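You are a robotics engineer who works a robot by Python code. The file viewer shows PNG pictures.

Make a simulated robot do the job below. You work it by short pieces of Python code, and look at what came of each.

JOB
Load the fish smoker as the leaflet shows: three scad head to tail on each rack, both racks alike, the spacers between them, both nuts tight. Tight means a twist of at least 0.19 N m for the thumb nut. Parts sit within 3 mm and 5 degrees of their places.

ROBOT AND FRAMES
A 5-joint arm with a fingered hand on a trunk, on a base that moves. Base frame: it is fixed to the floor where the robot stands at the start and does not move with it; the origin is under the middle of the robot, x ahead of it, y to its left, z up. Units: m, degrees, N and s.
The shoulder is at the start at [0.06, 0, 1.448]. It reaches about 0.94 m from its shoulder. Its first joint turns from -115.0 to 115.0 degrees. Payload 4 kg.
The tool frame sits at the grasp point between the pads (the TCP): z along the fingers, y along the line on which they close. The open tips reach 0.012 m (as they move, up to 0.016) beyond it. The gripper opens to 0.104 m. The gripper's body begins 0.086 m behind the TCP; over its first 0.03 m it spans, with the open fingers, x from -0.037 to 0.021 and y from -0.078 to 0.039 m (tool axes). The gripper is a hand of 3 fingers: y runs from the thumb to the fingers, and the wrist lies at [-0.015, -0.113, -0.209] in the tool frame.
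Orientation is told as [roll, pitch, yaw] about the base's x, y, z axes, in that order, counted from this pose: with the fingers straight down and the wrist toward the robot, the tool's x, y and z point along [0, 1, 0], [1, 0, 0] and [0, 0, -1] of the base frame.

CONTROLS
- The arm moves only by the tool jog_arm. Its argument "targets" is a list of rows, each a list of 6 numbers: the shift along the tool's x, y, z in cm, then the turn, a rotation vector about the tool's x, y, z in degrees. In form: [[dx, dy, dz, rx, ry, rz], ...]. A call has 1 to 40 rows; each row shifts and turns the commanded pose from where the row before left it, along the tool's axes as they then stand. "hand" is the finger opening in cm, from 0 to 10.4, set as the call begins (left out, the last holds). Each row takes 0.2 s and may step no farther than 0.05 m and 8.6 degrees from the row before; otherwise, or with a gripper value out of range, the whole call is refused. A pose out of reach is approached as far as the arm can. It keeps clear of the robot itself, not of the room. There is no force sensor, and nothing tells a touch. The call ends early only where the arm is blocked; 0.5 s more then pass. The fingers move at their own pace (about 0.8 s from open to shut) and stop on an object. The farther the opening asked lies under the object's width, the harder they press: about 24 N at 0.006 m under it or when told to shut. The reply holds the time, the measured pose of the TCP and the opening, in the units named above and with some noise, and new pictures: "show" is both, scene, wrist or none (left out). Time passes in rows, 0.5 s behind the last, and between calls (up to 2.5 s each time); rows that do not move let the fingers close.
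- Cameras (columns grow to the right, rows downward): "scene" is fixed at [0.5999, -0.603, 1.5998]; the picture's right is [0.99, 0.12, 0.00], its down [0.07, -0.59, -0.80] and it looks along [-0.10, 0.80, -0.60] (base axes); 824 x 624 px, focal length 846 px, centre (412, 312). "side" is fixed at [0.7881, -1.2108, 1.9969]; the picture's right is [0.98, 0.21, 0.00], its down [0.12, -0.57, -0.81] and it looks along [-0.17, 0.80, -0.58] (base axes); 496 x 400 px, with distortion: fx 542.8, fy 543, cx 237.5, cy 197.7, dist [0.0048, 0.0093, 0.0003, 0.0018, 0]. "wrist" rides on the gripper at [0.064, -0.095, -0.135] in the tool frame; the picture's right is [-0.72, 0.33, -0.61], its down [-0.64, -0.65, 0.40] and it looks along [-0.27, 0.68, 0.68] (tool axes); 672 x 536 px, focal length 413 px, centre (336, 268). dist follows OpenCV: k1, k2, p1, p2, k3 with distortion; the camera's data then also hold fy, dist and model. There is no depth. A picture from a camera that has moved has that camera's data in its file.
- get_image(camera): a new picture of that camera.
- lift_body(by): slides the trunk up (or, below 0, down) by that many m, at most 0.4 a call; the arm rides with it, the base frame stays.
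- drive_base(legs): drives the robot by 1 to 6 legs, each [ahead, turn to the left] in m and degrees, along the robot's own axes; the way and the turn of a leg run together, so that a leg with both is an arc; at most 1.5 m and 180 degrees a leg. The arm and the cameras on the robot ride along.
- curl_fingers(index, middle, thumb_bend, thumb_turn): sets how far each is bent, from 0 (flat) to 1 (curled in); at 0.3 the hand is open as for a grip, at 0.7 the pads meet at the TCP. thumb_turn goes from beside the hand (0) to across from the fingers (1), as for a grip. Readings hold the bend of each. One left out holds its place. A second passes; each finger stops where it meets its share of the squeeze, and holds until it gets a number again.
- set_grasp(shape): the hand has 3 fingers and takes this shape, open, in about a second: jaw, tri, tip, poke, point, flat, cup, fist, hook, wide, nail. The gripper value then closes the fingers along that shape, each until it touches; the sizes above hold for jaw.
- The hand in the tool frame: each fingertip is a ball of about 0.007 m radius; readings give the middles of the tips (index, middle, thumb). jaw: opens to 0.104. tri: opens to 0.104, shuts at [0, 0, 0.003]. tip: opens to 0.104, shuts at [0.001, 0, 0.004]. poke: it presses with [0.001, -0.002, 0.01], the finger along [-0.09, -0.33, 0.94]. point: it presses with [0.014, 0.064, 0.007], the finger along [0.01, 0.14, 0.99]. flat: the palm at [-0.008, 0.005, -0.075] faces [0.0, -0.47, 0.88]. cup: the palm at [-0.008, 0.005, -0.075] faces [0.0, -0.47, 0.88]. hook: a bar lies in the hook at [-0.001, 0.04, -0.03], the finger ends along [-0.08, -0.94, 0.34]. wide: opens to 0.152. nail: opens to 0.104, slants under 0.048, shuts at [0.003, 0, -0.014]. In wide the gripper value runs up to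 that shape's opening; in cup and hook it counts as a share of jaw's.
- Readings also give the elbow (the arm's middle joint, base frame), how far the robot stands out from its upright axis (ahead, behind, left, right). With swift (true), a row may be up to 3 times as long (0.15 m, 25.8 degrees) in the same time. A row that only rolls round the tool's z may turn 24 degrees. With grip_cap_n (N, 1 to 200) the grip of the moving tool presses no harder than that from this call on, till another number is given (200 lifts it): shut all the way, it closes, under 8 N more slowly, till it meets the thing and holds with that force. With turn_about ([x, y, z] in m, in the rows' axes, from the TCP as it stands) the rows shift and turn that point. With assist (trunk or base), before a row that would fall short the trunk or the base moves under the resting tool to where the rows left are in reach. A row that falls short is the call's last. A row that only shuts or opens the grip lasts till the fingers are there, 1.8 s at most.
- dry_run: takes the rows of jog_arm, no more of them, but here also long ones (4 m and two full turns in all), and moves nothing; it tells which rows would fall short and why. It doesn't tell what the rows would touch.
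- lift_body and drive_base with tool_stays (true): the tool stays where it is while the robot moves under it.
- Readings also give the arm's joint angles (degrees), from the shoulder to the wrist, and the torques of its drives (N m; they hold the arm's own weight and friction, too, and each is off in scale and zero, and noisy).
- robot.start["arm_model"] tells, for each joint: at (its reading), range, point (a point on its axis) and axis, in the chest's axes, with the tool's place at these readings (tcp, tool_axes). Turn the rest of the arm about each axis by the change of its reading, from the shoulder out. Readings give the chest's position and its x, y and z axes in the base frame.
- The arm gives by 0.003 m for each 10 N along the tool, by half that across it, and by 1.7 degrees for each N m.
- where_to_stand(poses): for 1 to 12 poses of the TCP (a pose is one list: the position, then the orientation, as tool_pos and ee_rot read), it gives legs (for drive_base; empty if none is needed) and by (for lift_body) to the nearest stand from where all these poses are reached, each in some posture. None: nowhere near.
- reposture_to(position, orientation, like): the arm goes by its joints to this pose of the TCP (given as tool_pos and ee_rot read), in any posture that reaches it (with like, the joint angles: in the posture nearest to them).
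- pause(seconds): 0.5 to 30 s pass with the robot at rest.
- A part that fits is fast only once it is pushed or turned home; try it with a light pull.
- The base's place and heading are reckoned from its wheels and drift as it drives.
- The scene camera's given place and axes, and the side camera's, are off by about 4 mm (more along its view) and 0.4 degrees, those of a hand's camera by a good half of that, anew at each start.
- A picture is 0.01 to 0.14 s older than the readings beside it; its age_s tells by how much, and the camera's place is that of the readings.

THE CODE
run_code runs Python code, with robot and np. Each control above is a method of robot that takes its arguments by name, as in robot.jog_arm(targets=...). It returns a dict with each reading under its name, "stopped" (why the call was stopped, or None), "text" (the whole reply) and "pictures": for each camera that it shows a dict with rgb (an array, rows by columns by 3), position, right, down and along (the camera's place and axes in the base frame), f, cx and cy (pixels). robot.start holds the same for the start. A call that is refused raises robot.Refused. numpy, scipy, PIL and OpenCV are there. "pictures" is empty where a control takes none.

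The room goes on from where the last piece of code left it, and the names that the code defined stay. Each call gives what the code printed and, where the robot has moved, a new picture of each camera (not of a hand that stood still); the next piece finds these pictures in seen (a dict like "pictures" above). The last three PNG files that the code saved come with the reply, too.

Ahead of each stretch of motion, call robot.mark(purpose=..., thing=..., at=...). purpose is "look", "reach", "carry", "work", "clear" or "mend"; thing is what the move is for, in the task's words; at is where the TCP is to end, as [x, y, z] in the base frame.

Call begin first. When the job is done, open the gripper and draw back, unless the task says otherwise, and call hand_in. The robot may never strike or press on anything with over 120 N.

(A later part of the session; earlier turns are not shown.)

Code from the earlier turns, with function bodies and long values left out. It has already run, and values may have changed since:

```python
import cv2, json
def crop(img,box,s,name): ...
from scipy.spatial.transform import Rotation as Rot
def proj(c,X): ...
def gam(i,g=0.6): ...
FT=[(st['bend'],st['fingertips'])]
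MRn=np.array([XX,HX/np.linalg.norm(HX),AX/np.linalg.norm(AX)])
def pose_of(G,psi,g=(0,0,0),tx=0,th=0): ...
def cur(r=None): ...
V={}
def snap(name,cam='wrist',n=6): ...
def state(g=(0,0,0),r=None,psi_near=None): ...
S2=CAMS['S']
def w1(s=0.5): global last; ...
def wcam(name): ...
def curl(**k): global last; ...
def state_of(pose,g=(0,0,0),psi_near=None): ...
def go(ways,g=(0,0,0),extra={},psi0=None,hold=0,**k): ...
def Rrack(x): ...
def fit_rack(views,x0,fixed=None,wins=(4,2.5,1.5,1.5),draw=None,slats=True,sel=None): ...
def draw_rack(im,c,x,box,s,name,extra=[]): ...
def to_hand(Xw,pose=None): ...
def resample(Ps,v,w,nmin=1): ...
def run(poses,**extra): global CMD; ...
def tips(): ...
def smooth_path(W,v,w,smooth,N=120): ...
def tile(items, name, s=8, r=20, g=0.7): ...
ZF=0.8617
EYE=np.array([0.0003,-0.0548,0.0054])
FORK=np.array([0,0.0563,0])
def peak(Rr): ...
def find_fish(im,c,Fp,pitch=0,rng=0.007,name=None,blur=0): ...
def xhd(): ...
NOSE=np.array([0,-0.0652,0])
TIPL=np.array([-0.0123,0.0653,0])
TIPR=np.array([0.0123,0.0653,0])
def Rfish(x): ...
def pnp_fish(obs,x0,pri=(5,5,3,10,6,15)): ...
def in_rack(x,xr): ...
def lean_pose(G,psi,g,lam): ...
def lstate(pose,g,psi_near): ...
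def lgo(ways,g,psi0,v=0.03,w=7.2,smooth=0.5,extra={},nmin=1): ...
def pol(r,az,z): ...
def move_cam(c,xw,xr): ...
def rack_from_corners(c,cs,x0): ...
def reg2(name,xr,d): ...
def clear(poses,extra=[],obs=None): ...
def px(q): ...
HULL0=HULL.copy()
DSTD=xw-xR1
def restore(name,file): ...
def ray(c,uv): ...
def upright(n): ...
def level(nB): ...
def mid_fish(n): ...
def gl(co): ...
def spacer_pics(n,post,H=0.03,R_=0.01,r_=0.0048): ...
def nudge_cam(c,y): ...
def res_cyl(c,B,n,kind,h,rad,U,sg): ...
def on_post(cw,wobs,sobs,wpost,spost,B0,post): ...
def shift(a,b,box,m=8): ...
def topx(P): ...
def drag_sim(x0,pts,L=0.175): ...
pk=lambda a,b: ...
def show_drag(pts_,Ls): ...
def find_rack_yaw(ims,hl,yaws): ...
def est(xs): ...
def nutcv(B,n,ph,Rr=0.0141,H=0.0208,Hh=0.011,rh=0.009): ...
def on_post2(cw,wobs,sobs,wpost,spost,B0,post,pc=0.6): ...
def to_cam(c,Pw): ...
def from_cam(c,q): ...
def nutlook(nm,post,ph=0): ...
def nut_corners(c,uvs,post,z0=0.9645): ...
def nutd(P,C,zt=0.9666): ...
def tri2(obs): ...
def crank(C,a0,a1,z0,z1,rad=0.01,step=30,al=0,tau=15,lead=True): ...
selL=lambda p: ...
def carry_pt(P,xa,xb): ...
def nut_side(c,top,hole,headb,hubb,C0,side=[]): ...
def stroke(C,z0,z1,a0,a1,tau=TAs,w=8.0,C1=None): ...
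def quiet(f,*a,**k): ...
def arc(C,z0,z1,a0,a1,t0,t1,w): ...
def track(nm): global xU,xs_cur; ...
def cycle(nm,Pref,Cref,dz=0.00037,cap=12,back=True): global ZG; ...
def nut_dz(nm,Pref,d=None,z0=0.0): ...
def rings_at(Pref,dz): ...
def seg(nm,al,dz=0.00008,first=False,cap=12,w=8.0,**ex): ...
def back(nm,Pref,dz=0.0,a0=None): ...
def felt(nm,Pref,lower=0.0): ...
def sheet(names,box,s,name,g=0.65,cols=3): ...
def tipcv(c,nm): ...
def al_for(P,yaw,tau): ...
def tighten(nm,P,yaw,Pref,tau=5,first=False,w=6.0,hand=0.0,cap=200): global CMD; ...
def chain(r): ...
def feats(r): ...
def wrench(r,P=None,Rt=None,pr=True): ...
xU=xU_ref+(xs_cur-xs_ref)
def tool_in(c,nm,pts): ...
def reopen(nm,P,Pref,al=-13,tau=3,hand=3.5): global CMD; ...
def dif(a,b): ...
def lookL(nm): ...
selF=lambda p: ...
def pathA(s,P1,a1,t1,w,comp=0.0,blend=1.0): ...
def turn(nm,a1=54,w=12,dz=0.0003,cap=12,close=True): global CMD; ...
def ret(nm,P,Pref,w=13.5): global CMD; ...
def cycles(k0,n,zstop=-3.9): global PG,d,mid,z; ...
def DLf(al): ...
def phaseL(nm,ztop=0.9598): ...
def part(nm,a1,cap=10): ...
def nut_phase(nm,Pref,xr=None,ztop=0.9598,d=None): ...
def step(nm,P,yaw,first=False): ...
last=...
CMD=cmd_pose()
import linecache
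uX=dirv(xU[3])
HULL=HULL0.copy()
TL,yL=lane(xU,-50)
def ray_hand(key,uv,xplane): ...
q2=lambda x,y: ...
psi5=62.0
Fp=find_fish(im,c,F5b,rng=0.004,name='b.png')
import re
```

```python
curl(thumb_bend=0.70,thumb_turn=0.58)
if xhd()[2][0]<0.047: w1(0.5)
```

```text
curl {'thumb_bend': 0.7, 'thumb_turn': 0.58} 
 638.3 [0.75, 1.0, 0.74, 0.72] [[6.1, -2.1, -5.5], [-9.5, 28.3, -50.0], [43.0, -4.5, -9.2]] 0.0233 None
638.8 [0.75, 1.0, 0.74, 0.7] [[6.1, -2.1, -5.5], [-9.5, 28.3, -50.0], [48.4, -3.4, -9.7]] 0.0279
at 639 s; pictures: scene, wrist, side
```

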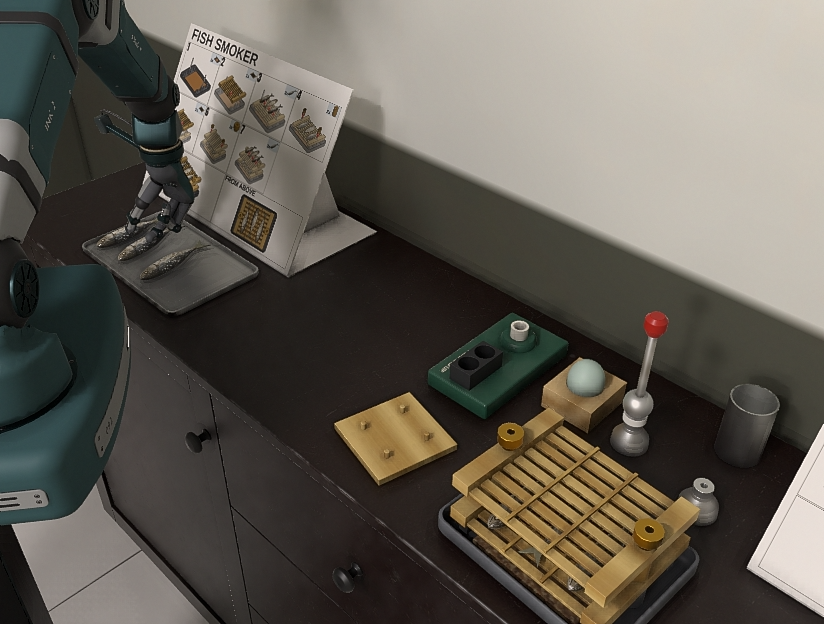

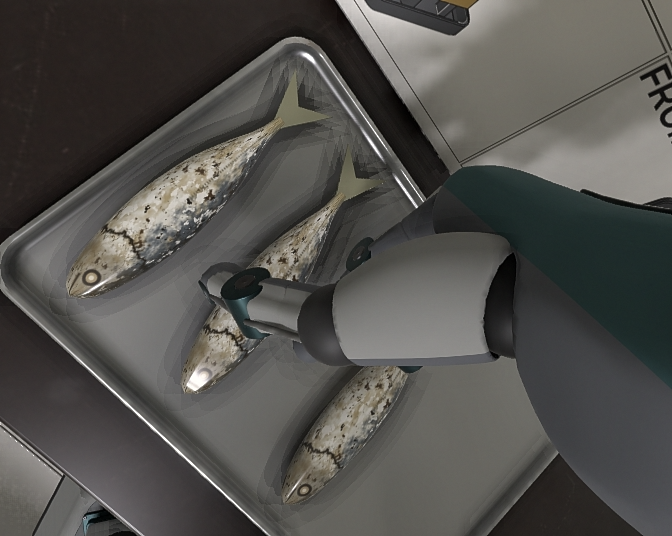

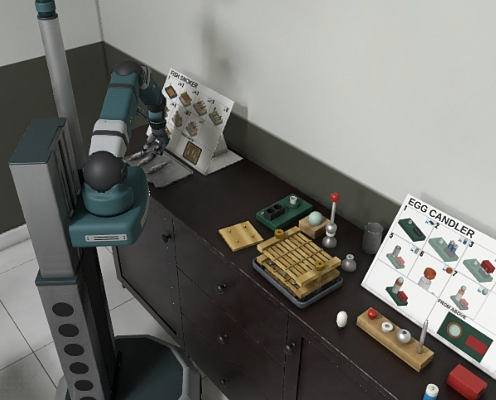

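```python
gFish=np.array([0.0285,0.0115,-0.0042])
s=state_of(CMD,gFish,psi5); m=state(gFish,psi_near=psi5); t=s[:4].copy(); t[:2]+=Fp[0][:2]-m[:2]; t[2]=ZF
go([[t[0],t[1],ZF+0.016,t[3]],t],g=gFish,v=0.007,extra=dict(grip_cap_n=10))
im,c=snap('w117'); c=wcam('w117'); Fq=find_fish(im,c,Fp,rng=0.004,name='a.png'); e=to_hand(Fq[0])-gFish; print('in hand',(to_hand(Fq[0])*1000).round(1),'moved',((Fq[0]-Fp[0])*1000).round(1))
if np.abs(e[:2]).max()<0.005:
    curl(thumb_bend=0.735,thumb_turn=0.77); print(last['tool_pos'])
    im,c=snap('w118'); c=wcam('w118'); snap('s118','scene'); crop(gam(V['s118'][0]),(90,190,210,290),9,'b.png')
```

```text
t 640.1 stopped None pos [0.0534, 0.4901, 0.8581] rot [0.1, 36.8, 62.2] q [-81.5, 62.0, 0.0, 72.6, 0.0, 45.2, 35.1] tq [0.3, -17.05, -0.41, -7.08, 0.03, -0.08, 0.01]
  bend [0.75, 1.0, 0.74, 0.67] xhd [[6.1, -2.1, -5.5], [-9.5, 28.3, -50.0], [50.8, -5.3, -12.5]]
  state [ 0.0336  0.5136  0.8624 62.14   -0.2005  0.0801] want [ 0.0337  0.5145  0.8617 62.      0.      0.    ]
fish [0.0359 0.512  0.8617] 64.84 scores 0.24 0.87 len 108.3 of 105.9
in hand [25.7 11.2 -3.5] moved [ 1.2 -1.7  0. ]
curl {'thumb_bend': 0.735, 'thumb_turn': 0.77} 
 641.2 [0.74, 1.0, 0.7, 0.8] [[6.6, -1.7, -2.8], [-9.5, 28.3, -50.0], [32.9, -22.2, -13.5]] 0.0203 None
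[0.0539, 0.4924, 0.8587]
at 641 s; pictures: scene, wrist, side, a.png, b.png
```

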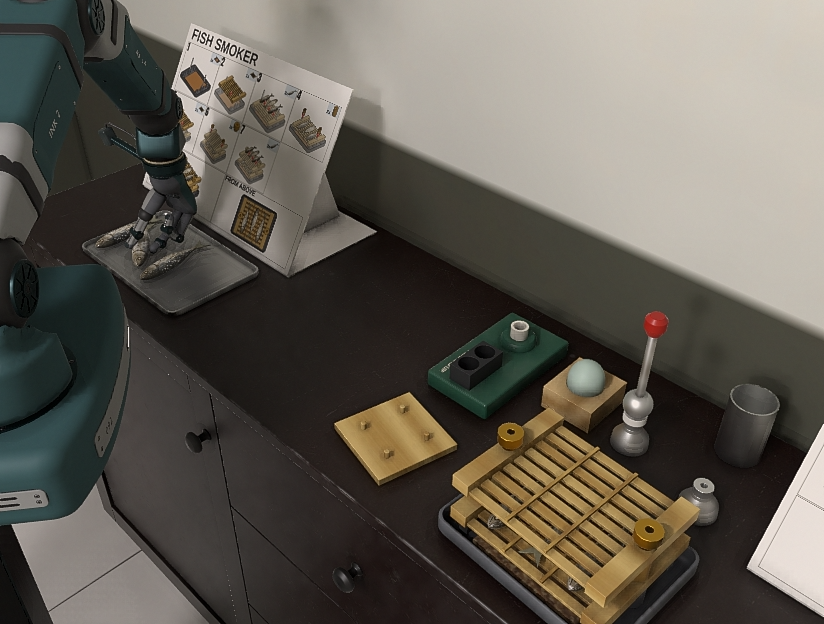

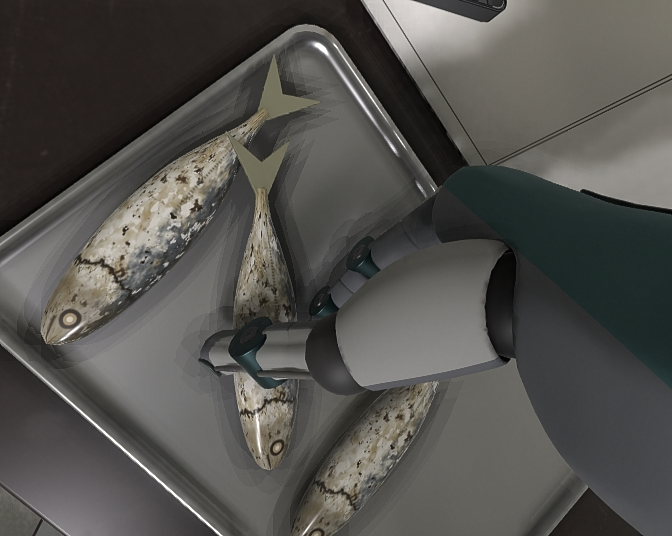

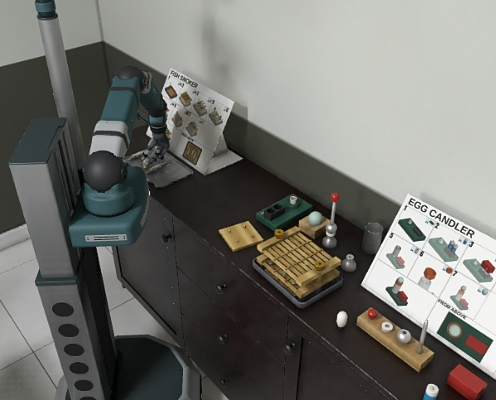

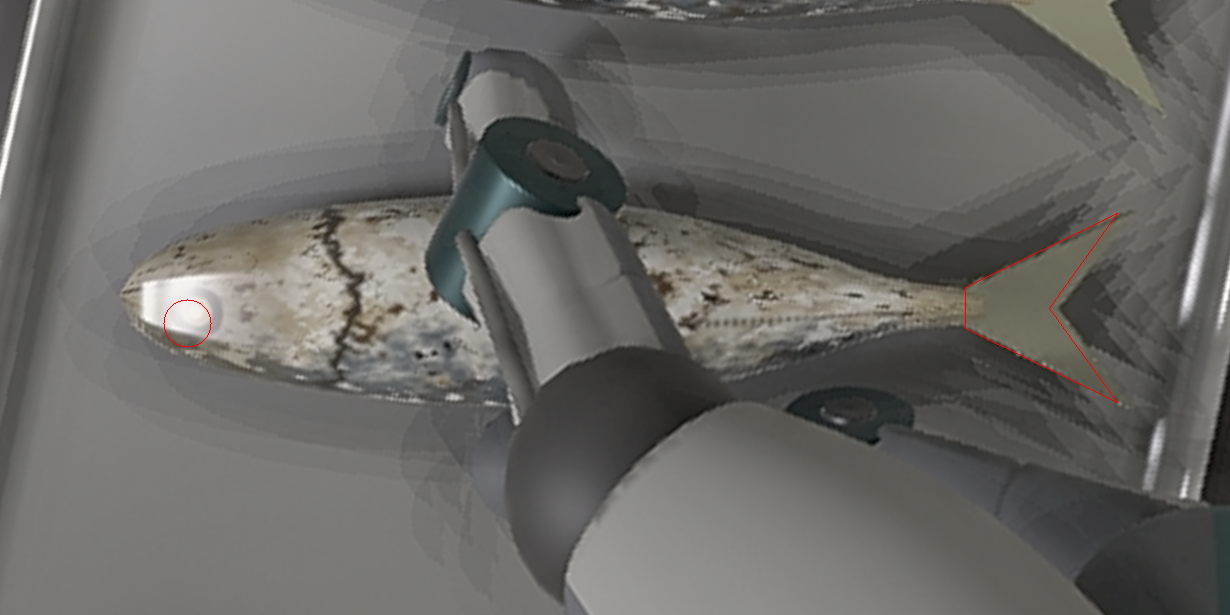

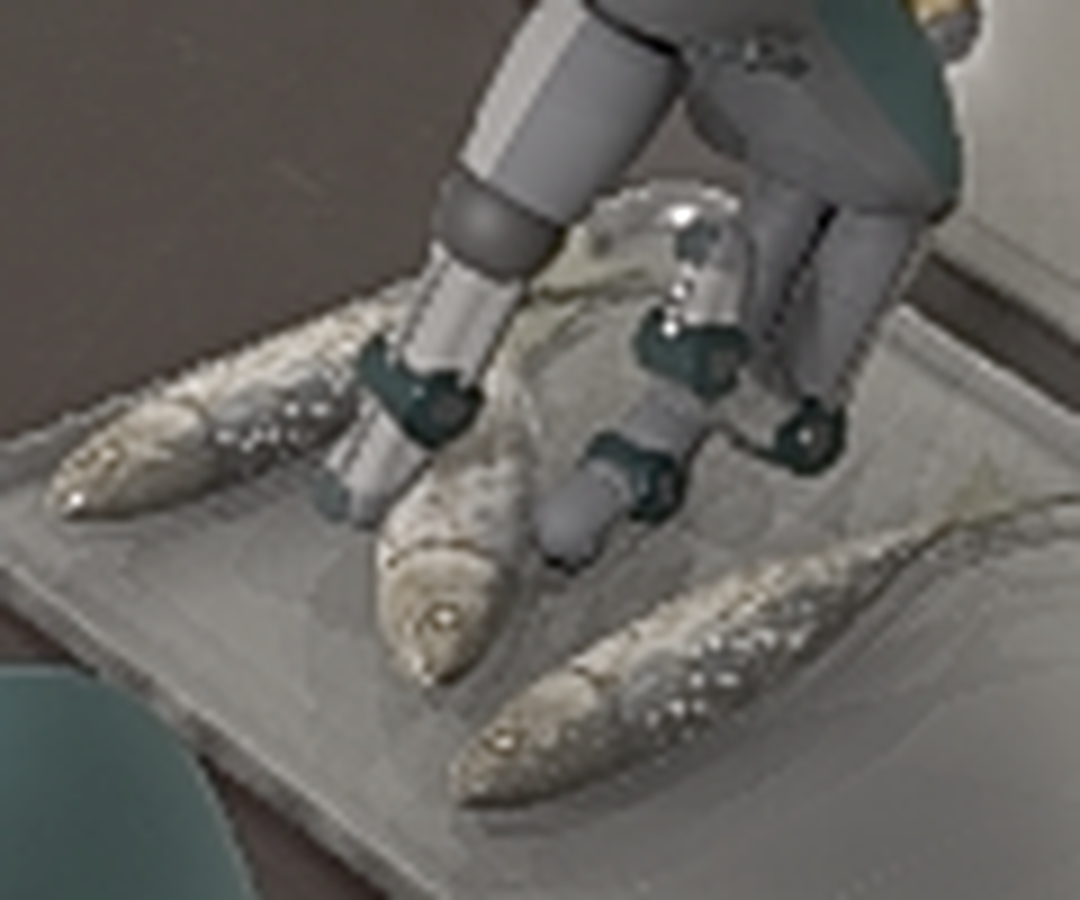

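```python
c=wcam('w118'); im=V['w118'][0]
crop(gam(im,.8),(170,110,370,490),3.2,'a.png')
q2=lambda x,y:np.array([90+x/9,190+y/9])
obs=[(c,EYE,np.array([276.5,448.3]),.6),(c,FORK,np.array([261.5,162]),.6),(c,TIPL,np.array([226,133]),1),(c,TIPR,np.array([289,141]),1),(c,NOSE,np.array([268,471]),1),(S2,EYE,q2(442,617),.5),(S2,NOSE,q2(428,688),1)]
x6=pnp_fish(obs,[0.03,0.51,ZF,105,0,0]); print(x6.round(4),(to_hand(x6[:3])*1000).round(1))
print(((tips()-x6[:3])@Rfish(x6)*1000).round(1))
for k in ('w114','w42','w29','w49'): print(k, V[k][3]['bend'])
```

```text
res [-1.   0.5 -1.4 -0.1  1.7  0.3  0.5 -0.2  1.  -0.6  1.3  0.1  0.4 -1. ]
[  0.0277   0.5043   0.864  104.1736   1.0945  16.7754] [28.7 -1.7 -5.3]
[[ 16.4 -14.8   2.6]
 [ 33.4  -2.7  57. ]
 [-18.6 -12.3   3.2]]
w114 [0.73, 1.0, 0.7, 0.8]
w42 [0.73, 1.0, 0.7, 0.79]
w29 [0.75, 1.0, 0.7, 0.79]
w49 [0.73, 1.0, 0.72, 0.78]
at 641 s; pictures: a.png
```

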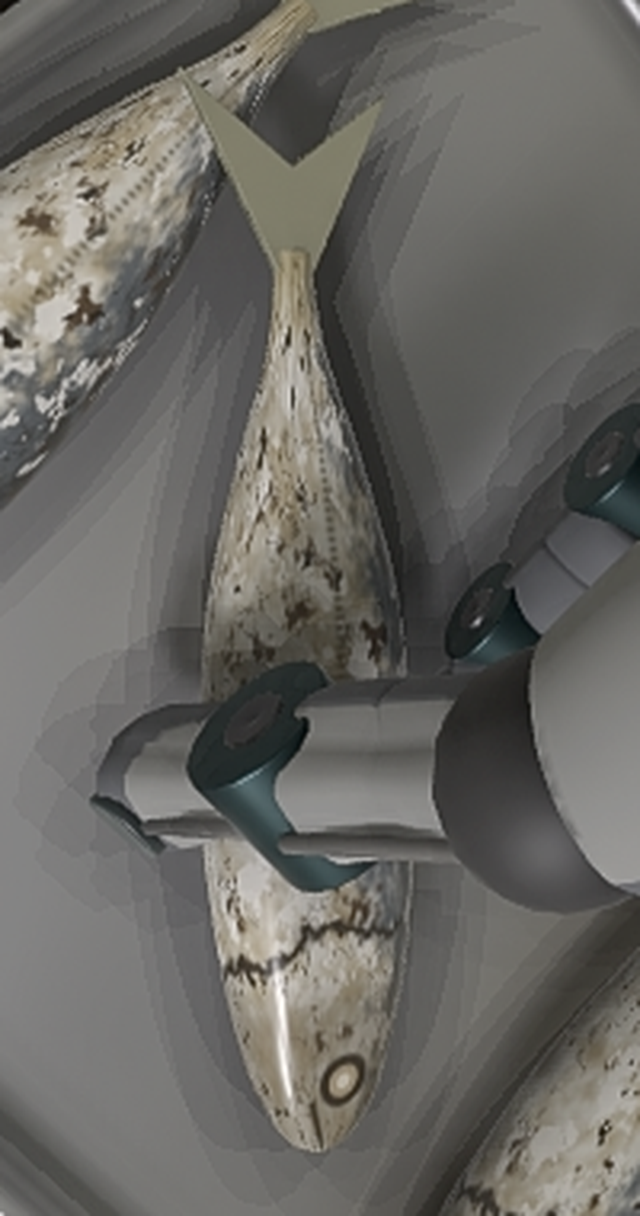

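```python
g0=to_hand(x6[:3]); y0=x6[3]-state(psi_near=60)[3]
robot.mark(purpose='carry',thing='scad 4 to the left lane of the upper rack',at=[float(v) for v in pose_of(TL,yL-y0,g0)[0]])
s=state_of(CMD,g0,60)
go([[s[0],s[1],s[2]+0.008,s[3]],[s[0]+0.002,s[1]-0.002,s[2]+0.023,s[3]-3]],g=g0,v=0.007)
im,c=snap('w119'); c=wcam('w119'); snap('s119','scene')
crop(gam(V['s119'][0]),(90,190,210,290),9,'b.png'); crop(gam(im,.8),(170,110,370,490),3.2,'a.png')
```

```text
t 642.5 stopped None pos [0.0556, 0.4869, 0.8804] rot [0.0, 36.9, 59.2] q [-81.4, 58.5, 0.0, 75.4, 0.0, 45.9, 37.9] tq [-0.22, -16.34, -0.62, -7.65, 0.01, -0.03, -0.1]
  bend [0.74, 1.0, 0.7, 0.82] xhd [[5.8, -0.5, -2.5], [-9.5, 28.3, -50.0], [30.7, -22.6, -13.3]]
  state [ 0.03    0.5001  0.8856 59.2    -0.1005 -0.    ] want [ 0.0293  0.5009  0.8858 59.      0.      0.    ]
at 642 s; pictures: scene, wrist, side, b.png, a.png
```

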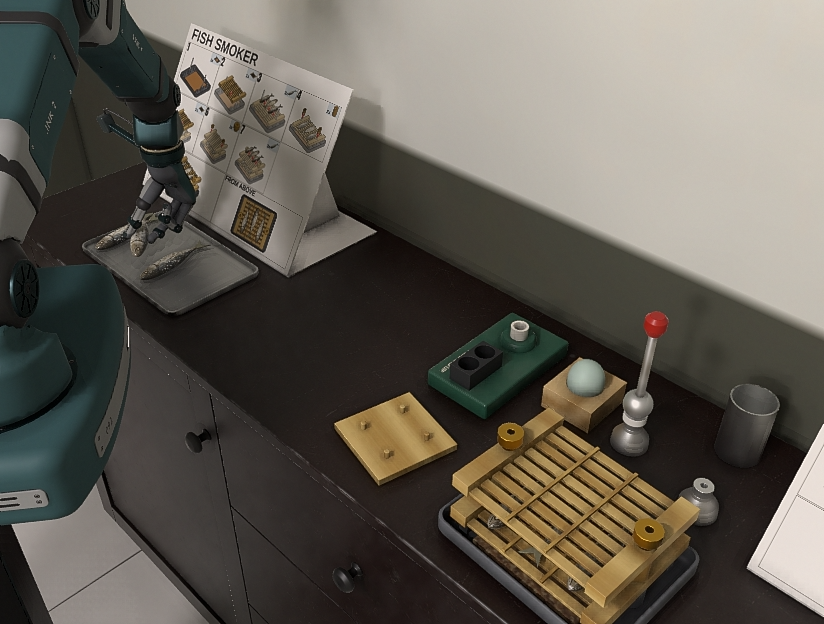

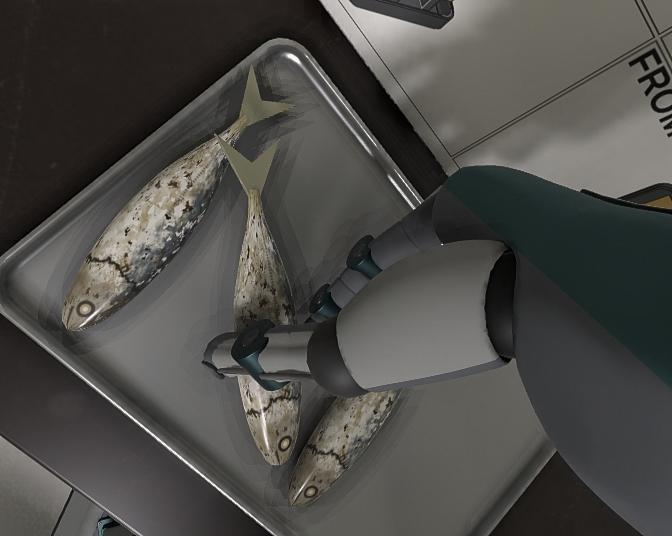

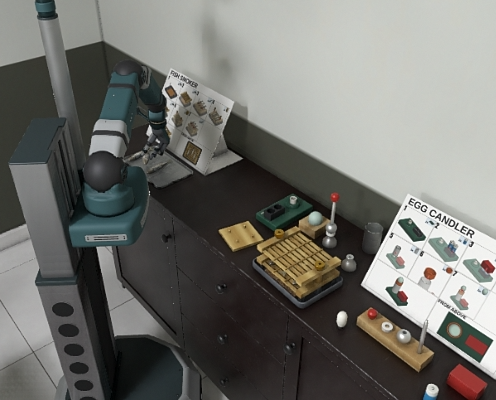

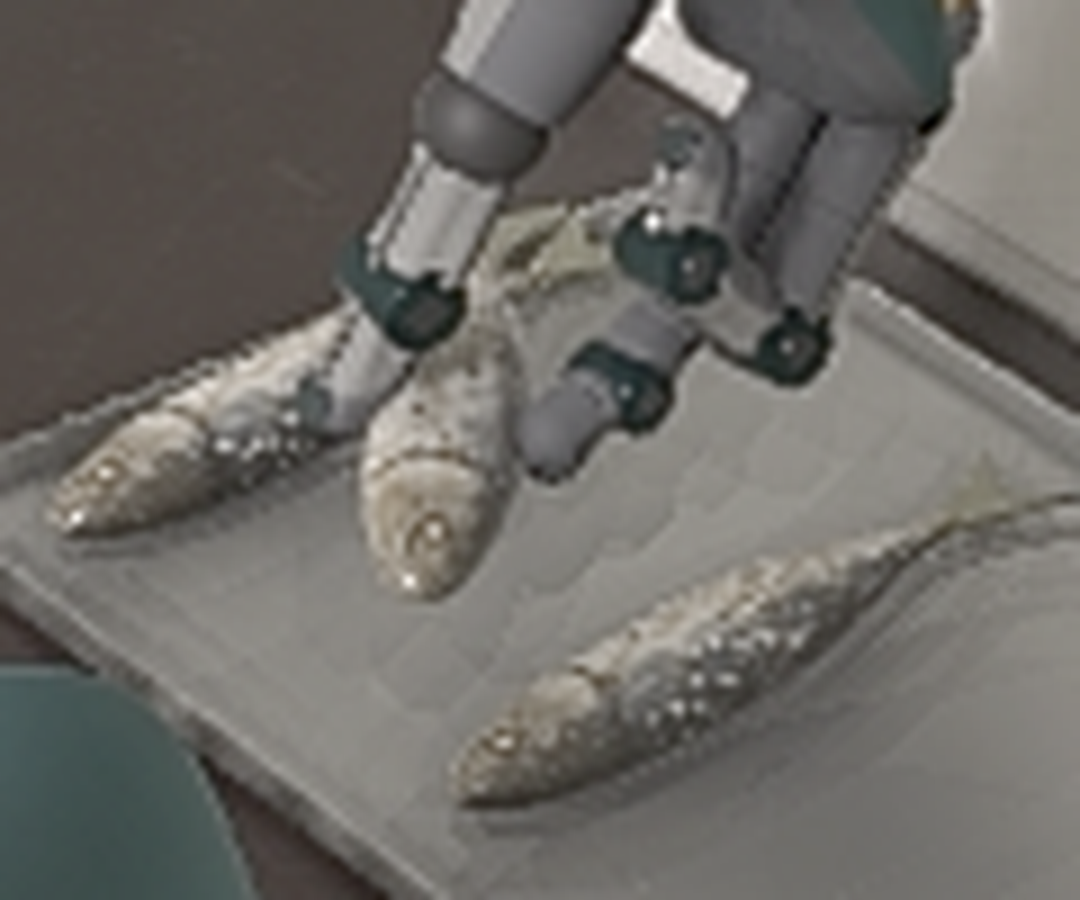

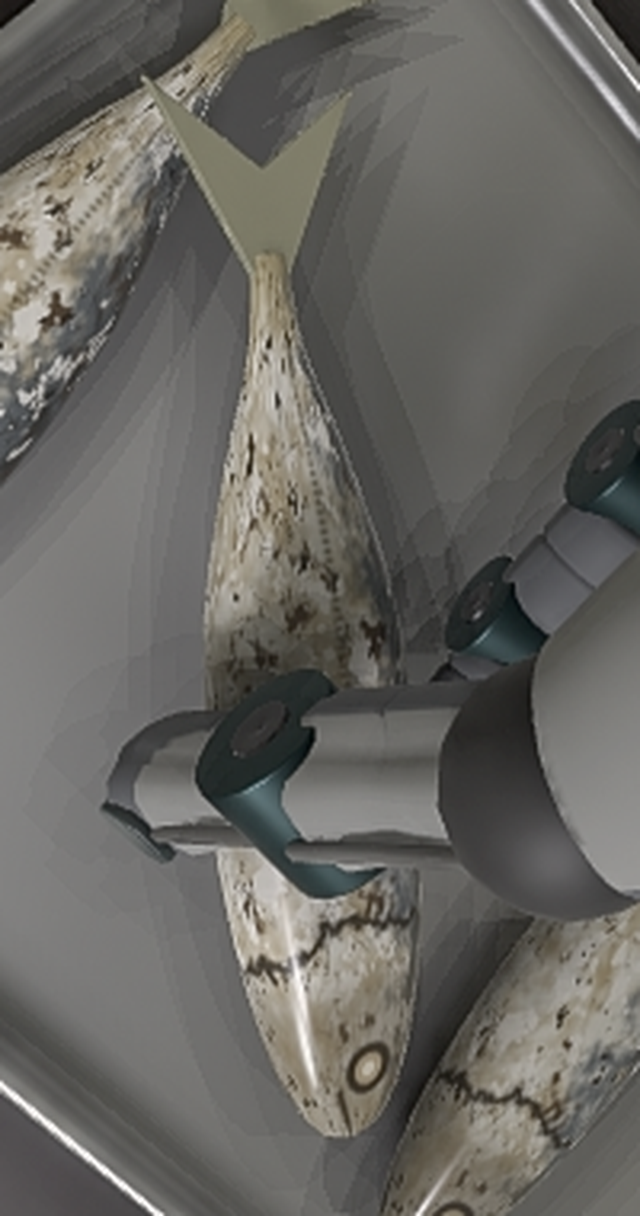

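```python
qa=lambda x,y:np.array([170+x/3.2,110+y/3.2])
obs=[(c,EYE,qa(368,1068),.6),(c,FORK,qa(262,168),.6),(c,TIPL,qa(142,75),1),(c,TIPR,qa(350,92),1),(c,NOSE,qa(340,1138),1),(S2,EYE,q2(428,535),.5),(S2,NOSE,q2(418,602),1)]
x6=pnp_fish(obs,[0.03,0.50,0.885,105,0,17]); print(x6.round(4)); gI=to_hand(x6[:3]); yI=x6[3]-state(psi_near=60)[3]; print((gI*1000).round(1),yI)
print(((tips()-x6[:3])@Rfish(x6)*1000).round(1))
p,R=cur(); F=R@MRn.T; RfH=F.T@Rfish(x6)      # fish axes in the hand frame
def fish_world(pose):
    p,R=pose; F=R@MRn.T; M=F@RfH; e=Rot.from_matrix(M).as_euler('ZXY',degrees=True); return np.r_[p+F@gI,e[0]+90,e[1],e[2]]
fishpts=np.array([gI+RfH@np.array([0,d,0]) for d in np.linspace(-0.066,0.066,12)]+[gI+RfH@TIPL,gI+RfH@TIPR])
t=xhd()
BALLS={'itip':(t[0],7),'idip':(np.array([6,14.9,-3.5])*1e-3,8),'ipip':(np.array([6,40,-5])*1e-3,9),'mpip':(np.array([-11,37,-10])*1e-3,9),'ttip':(t[2],7)}
cw_=wcam('w119'); P=tri2([(cw_,qa(270,775)),(S2,q2(405,300))]); print('thumb ip',(to_hand(P)*1000).round(1)); BALLS['tip_j']=(to_hand(P),10)
P=tri2([(cw_,qa(560,790)),(S2,q2(480,125))]); print('thumb mp',(to_hand(P)*1000).round(1)); BALLS['tmp']=(to_hand(P),12)
for LAM in (0,-4):
    psiT=yL-yI; pose=lean_pose(TL+0.003*uX+[0,0,0.001],psiT,gI,LAM); xw=fish_world(pose); print(LAM,psiT,in_rack(xw,xU)); F=pose[1]@MRn.T
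    for k,(q,r) in BALLS.items():
        w=(pose[0]+F@q-xU[:3])@Rrack(xU)*1000; print('  ',k,w.round(1),'bottom',round(w[2]-r,1),'to nut',round(np.hypot(np.hypot(w[0]+87.5,w[1])-14,max(0,w[2]-20))-r,1))
```

```text
res [-1.9  1.1 -0.9 -1.1  2.1  1.2 -0.6 -0.6  1.7 -0.3  2.6  0.3  0.6 -0.4]
[  0.03     0.5013   0.8847 104.9749   2.9733  19.4928]
[29.3 -0.7 -4.3] 45.77490179566697
[[ 15.9 -16.8   4.7]
 [ 29.7  -5.2  59.5]
 [-19.  -13.8   3.6]]
thumb ip [ 27.2 -11.1 -27.3]
thumb mp [ 16.    5.6 -59.3]
0 3.2561042938007105 (array([-47.,   0.,   1.]), np.float64(-0.0), array([ 2.9, 19.6]))
   itip [-30.4 -16.7  -3.2] bottom -10.2 to nut 38.5
   idip [-19.5  -5.8  -2.2] bottom -10.2 to nut 46.2
   ipip [-1.5 11.7 -0.8] bottom -9.8 to nut 63.8
   mpip [ 8.2 -2.6  4.3] bottom -4.7 to nut 72.7
   ttip [-63.7 -14.3   7.6] bottom 0.6 to nut 6.8
   tip_j [-52.9  -8.7  21.6] bottom 11.6 to nut 11.7
   tmp [-33.1  -5.   53.6] bottom 41.6 to nut 40.7
-4 3.2561042938007105 (array([-47.,   0.,   1.]), np.float64(0.2), array([ 5.8, 16.8]))
   itip [-30.3 -16.6  -3.3] bottom -10.3 to nut 38.5
   idip [-19.5  -5.8  -1.2] bottom -9.2 to nut 46.2
   ipip [-1.6 11.6  2. ] bottom -7.0 to nut 63.6
   mpip [ 7.8 -2.9  6.7] bottom -2.3 to nut 72.4
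   ttip [-64.1 -14.7   6. ] bottom -1.0 to nut 6.7
   tip_j [-54.   -9.8  20.8] bottom 10.8 to nut 10.9
   tmp [-35.8  -7.8  53.9] bottom 41.9 to nut 39.1
at 642 s; pictures: none, as the robot has not moved
```

```python
psiT=yL-yI; LAM=0
s=lstate(CMD,gI,59); Tq=TL+0.003*uX
ways=[pol(0.575,98,0.925)+[54,0],pol(0.535,75,0.975)+[38,0],pol(0.51,45,1.0)+[19,0],pol(0.51,20,1.003)+[6,0],[Tq[0],Tq[1],0.992,psiT,0],[Tq[0],Tq[1],TL[2]+0.017,psiT,0]]
D=smooth_path([s]+ways,0.032,7.2,0.6,N=200); poses=resample([lean_pose(a[:3],a[3],gI,a[4]) for a in D],0.032,7.2,1)
HULLS=HULL.copy(); HULL=np.vstack([HULL0[:8],[BALLS[k][0] for k in('ttip','tip_j','tmp')],HULL0[12:]])
cl=clear(poses,[fishpts]); print(len(poses),cl)
assert min(v[0] for v in cl.values())>9
run(poses)
im,c=snap('w120'); ims,_=snap('s120','scene')
p,R=cur(); G=p+R@MRn.T@gI; print(G.round(4))
u,v=proj(S2,G); o=np.array([int(u-90),int(v-70)]); crop(gam(ims,.7),(o[0],o[1],o[0]+180,o[1]+140),7,'a.png')
cw=reg2('w120',xU,DSTD); draw_rack(im,cw,xU,(0,0,672,536),2,'b.png')
```

```text
29 {'leaf': (np.float64(13.6), 9), 'rod': (np.float64(66.8), 24), 'posts': (np.float64(14.5), 28)}
t 648.7 stopped None pos [0.6643, -0.0074, 0.9495] rot [-0.1, 37.1, 3.4] q [9.7, 44.6, 0.0, 89.4, 0.0, 46.2, 2.5] tq [0.2, -14.72, -0.93, -7.4, -0.01, -0.05, -0.03]
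  bend [0.74, 1.0, 0.7, 0.82] xhd [[5.8, -0.5, -2.5], [-9.5, 28.3, -50.0], [30.7, -22.6, -13.3]]
[0.6618 0.0218 0.9537]
rack fit n [113] med 0.17
 diff [-0.86 -1.48 -0.12  0.16 -0.16  0.17]
at 649 s; pictures: scene, wrist, side, a.png, b.png
```

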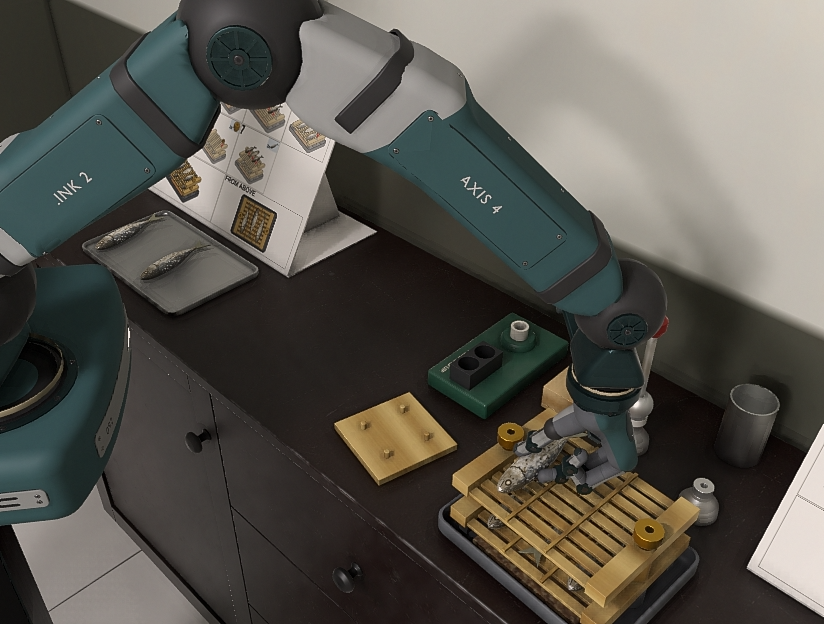

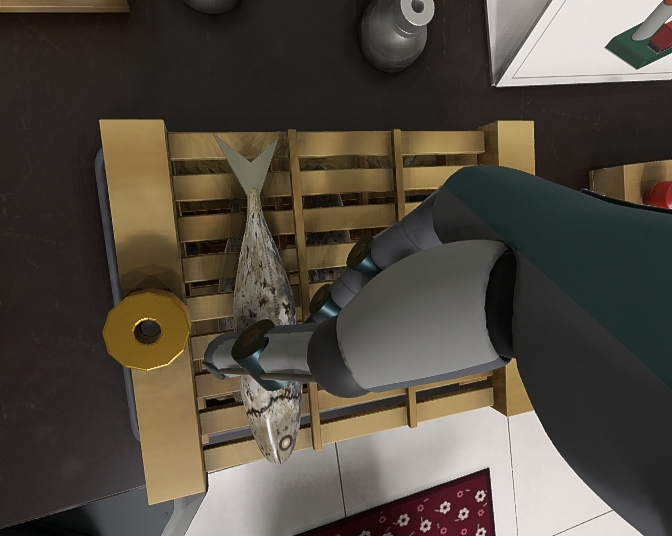

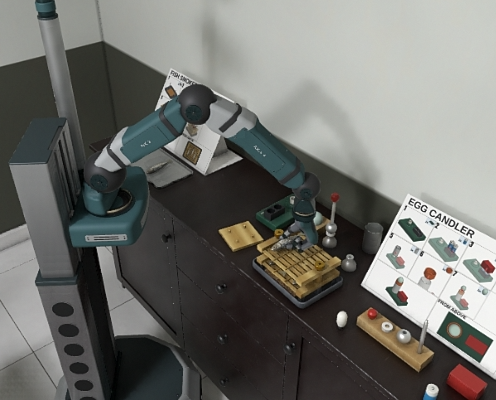

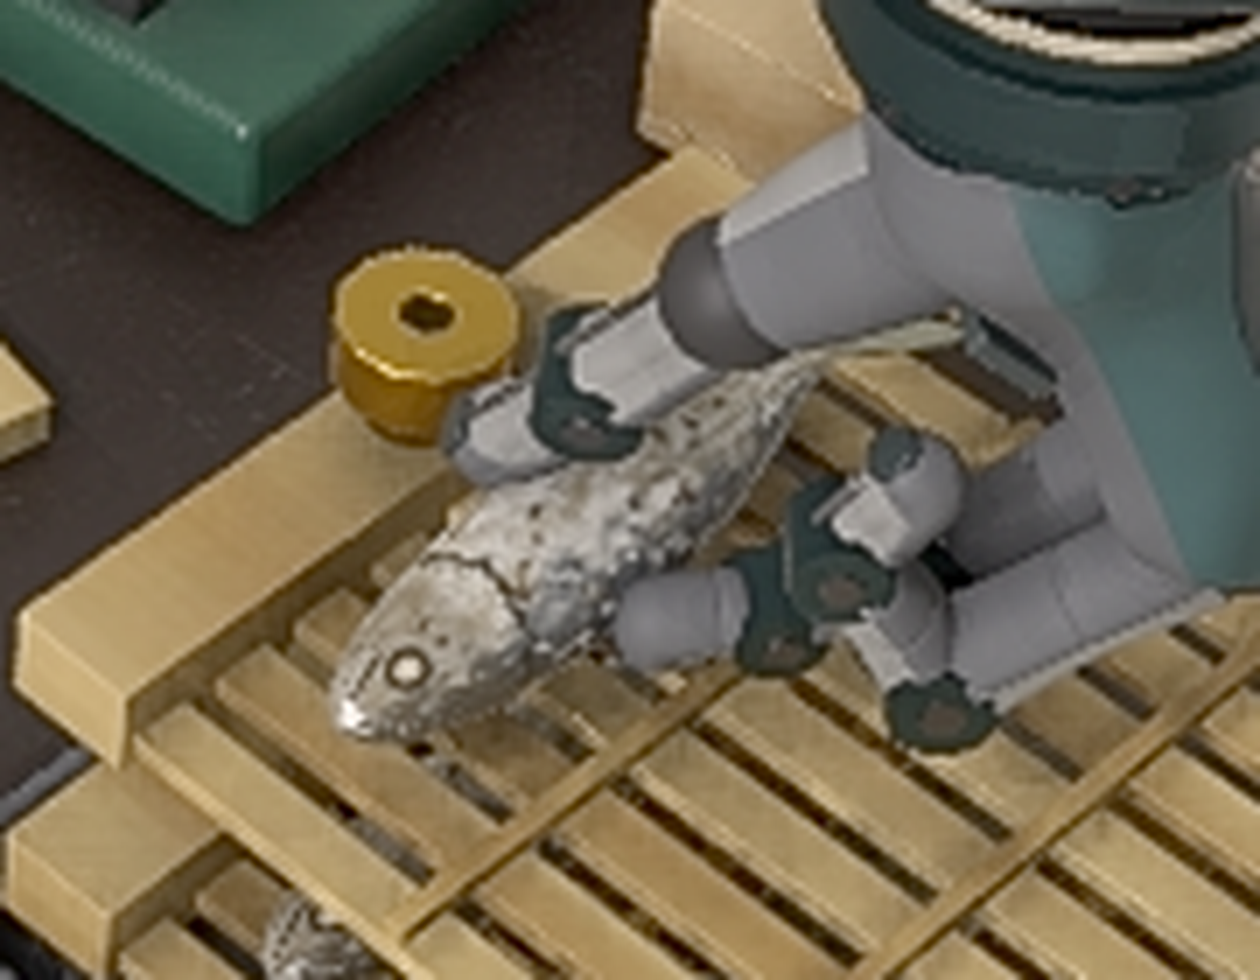

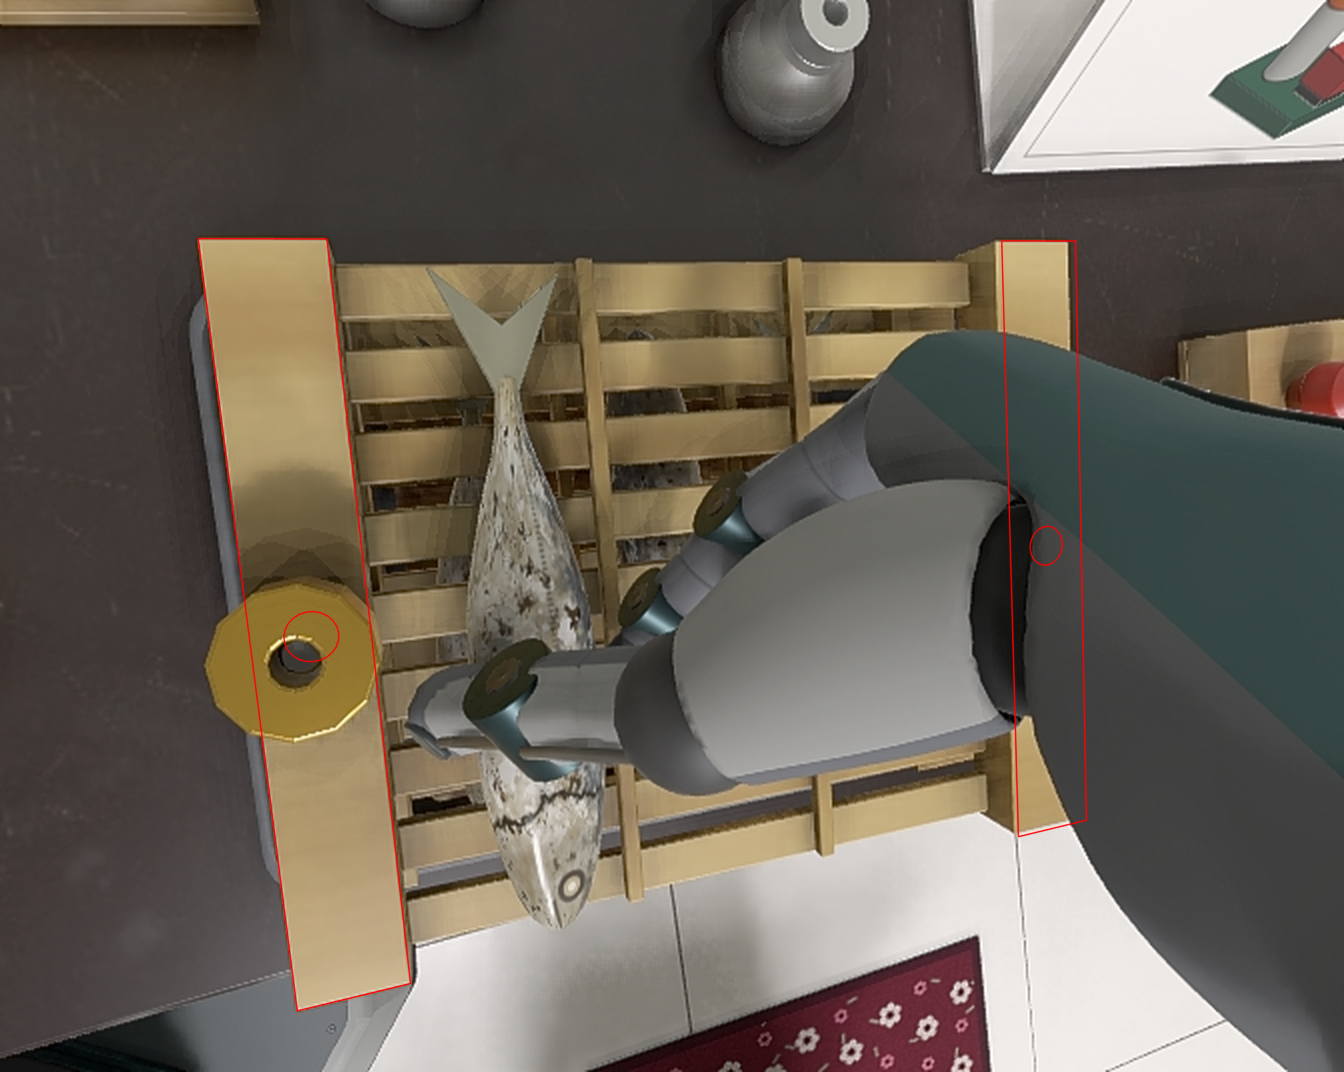

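```python
c0=wcam('w120')
cs=[((-98.5,76,0),(99.5,119)),((-76.5,76,0),(163.5,119)),((-98.5,-76,0),(148.5,505)),((-76.5,-76,0),(205.5,491.5)),((76.5,76,0),(498,120)),((98.5,76,0),(534,120)),((76.5,-76,0),(506.5,415.5))]
xw=rack_from_corners(c0,cs,xU); xw=fit_rack([(im,c0)],xw,wins=(2.5,2,1.5)); DL=xw-xU; print((DL*[1e3,1e3,1e3,1,1,1]).round(2))
cw=move_cam(c0,xw,xU); draw_rack(im,cw,xU,(0,0,672,536),2,'b.png')
sp=lambda a,b:o+np.array([a,b])/7
obs=[(cw,EYE,np.array([286,443.5]),.6),(cw,FORK,np.array([250.7,162]),.6),(cw,TIPL,np.array([213,133.5]),1),(cw,TIPR,np.array([279,136.5]),1),(cw,NOSE,np.array([279,464]),1),(S2,EYE,sp(405,668),.4),(S2,TIPR,sp(965,340),1.5)]
x6=pnp_fish(obs,np.r_[G,yL,3,20],pri=(5,5,3,10,6,8)); print(x6.round(4),in_rack(x6,xU))
tile([(im,proj(cw,x6[:3]+Rfish(x6)@q)) for q in (EYE,FORK,TIPL,TIPR,NOSE)]+[(ims,proj(S2,x6[:3]+Rfish(x6)@q)) for q in (EYE,NOSE,TIPR)],'a.png',s=8,r=20)
```

```text
corner res [-0.6 -0.4 -0.2 -0.1  0.5  0.   0.2 -0.6 -0.2  0.4  0.   0.6  0.5  0.3] [-0.54 -1.2  -1.23  0.26  0.52  0.06]
rack fit n [103] med 0.13
[-0.7  -1.25 -1.18  0.25  0.4  -0.12]
res [-0.6 -0.5 -0.4 -0.5  1.9  1.5 -0.9  0.9  1.2 -0.3 -0.2 -0.9  0.9 -2.9]
[ 0.6617  0.0229  0.9552 49.6699  3.1877 17.996 ] (array([-46.6,   0.2,  17.6]), np.float64(0.6), array([ 3.2, 18. ]))
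at 649 s; pictures: b.png, a.png
```

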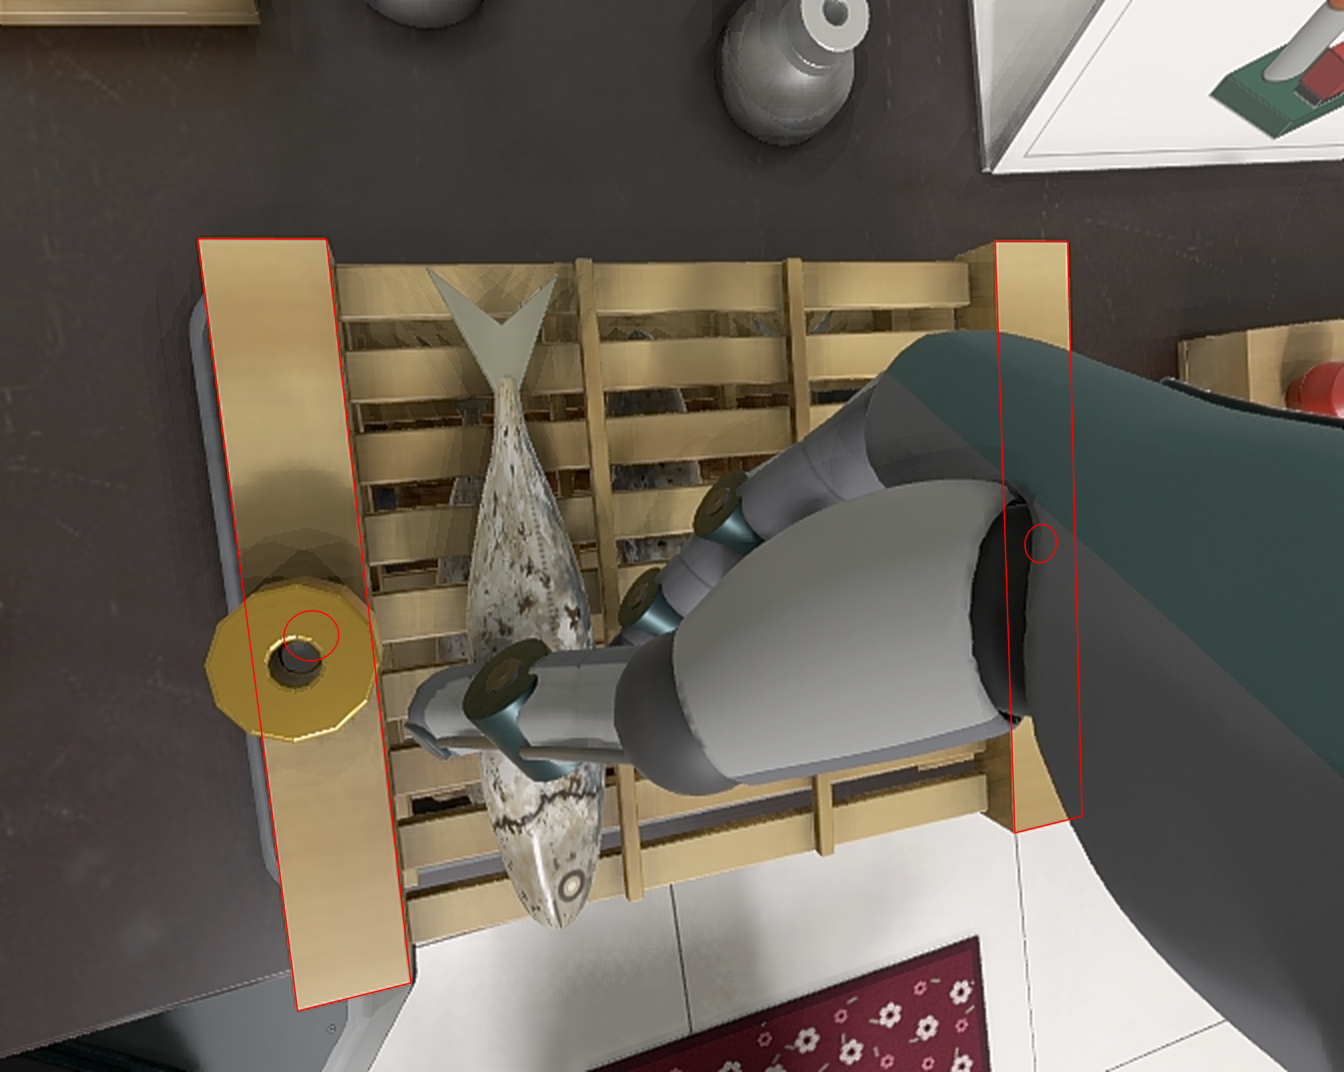

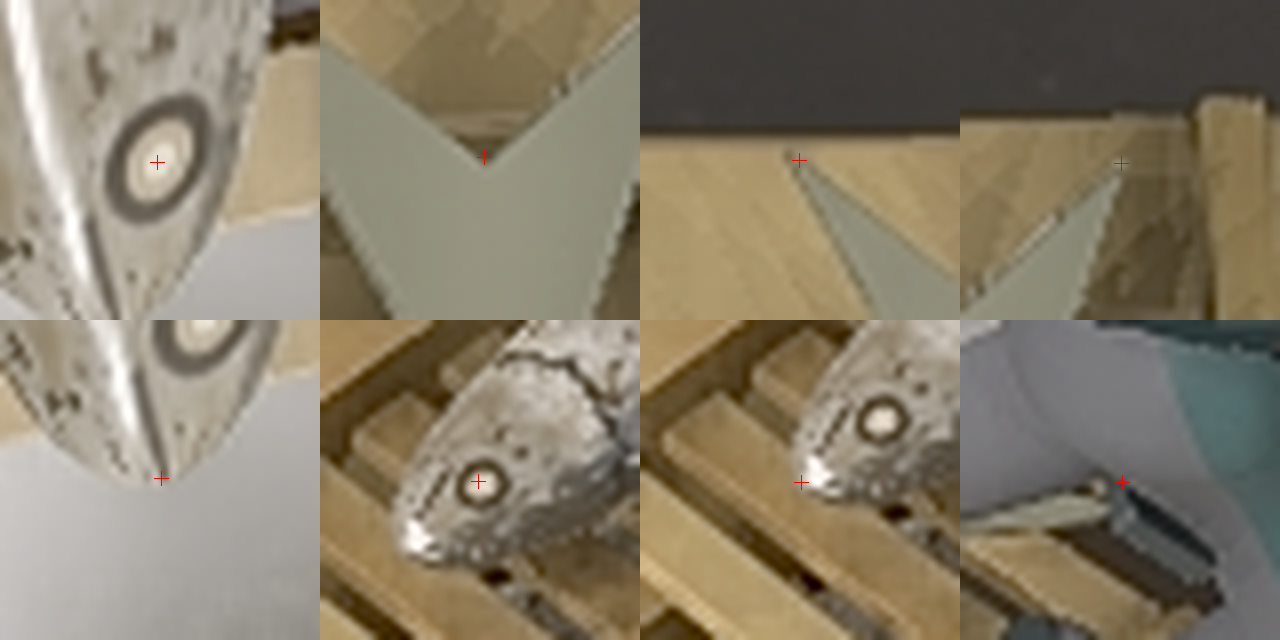

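```python
s=lstate(CMD,gI,psiT); t=s.copy(); t[:3]+=-0.0004*uX; t[2]-=0.0145; t[3]-=0.5
lgo([t],gI,psiT,v=0.005)
im,c=snap('w121'); ims,_=snap('s121','scene')
cw=reg2('w121',xU,DL)
crop(gam(ims,.7),(o[0],o[1],o[0]+180,o[1]+140),7,'a.png')
def fish_pnp_auto(im,cw,ims,x0,ref):
    # follow the picked points of an earlier picture pair by template matching
    ob=[]
    for (img0,img1,cam,P,uv,sg) in ref:
        r=9 if cam is not S2 else 5; pr=np.array(proj(cam,x0[:3]+Rfish(x0)@P)) if cam is S2 else np.array(uv)
        T=cv2.getRectSubPix(np.float32(img0).mean(2),(2*r+1,2*r+1),(float(uv[0]-.5),float(uv[1]-.5))); W=14 if cam is not S2 else 5
        S=cv2.getRectSubPix(np.float32(img1).mean(2),(2*(r+W)+1,2*(r+W)+1),(float(pr[0]-.5),float(pr[1]-.5)))
        i,j,mx=peak(cv2.matchTemplate(S,T,cv2.TM_CCOEFF_NORMED)); q=pr+[i-W,j-W]; print('   ',np.round(q,1),round(mx,2))
        if mx>0.6: ob.append((cam,P,q,sg))
    return pnp_fish(ob,x0,pri=(5,5,3,10,6,8))
i0,s0=V['w120'][0],V['s120'][0]
ref=[(i0,im,cw,P,uv,sg) for c_,P,uv,sg in obs[:4]]+[(s0,ims,S2,EYE,sp(405,668),.4)]
x7=fish_pnp_auto(im,cw,ims,x6-[0,0,0.0145,0,0,0],ref); print(in_rack(x7,xU))
```

```text
t 650.0 stopped None pos [0.664, -0.0065, 0.9382] rot [0.0, 37.0, 3.0] q [9.7, 45.9, 0.0, 89.5, 0.0, 44.6, 3.0] tq [0.32, -11.83, -0.43, -5.31, 0.07, 0.26, -0.09]
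  bend [0.75, 1.0, 0.7, 0.82] xhd [[5.5, -2.0, -5.5], [-9.5, 28.3, -50.0], [30.7, -22.6, -13.3]]
  lstate [ 0.6617  0.0228  0.9425  3.     -0.0005] want [0.661  0.0234 0.94   2.7561 0.    ]
rack fit n [101] med 0.13
 diff [-1.72 -1.36  0.03  0.16  0.31 -0.17]
    [278.  453.6] 0.84
    [264.7 169.4] 0.92
    [215.3 127.5] 0.99
    [282.8 130.5] 0.93
    [503.2 486.9] 0.46
res [ 0.5  0.3 -8.9 -6.6  6.3  7.5  7.4  2.3]
(array([-49.4,  -3. ,  21.2]), np.float64(-1.6), array([17.6, 29.6]))
at 650 s; pictures: scene, wrist, side, a.png
```

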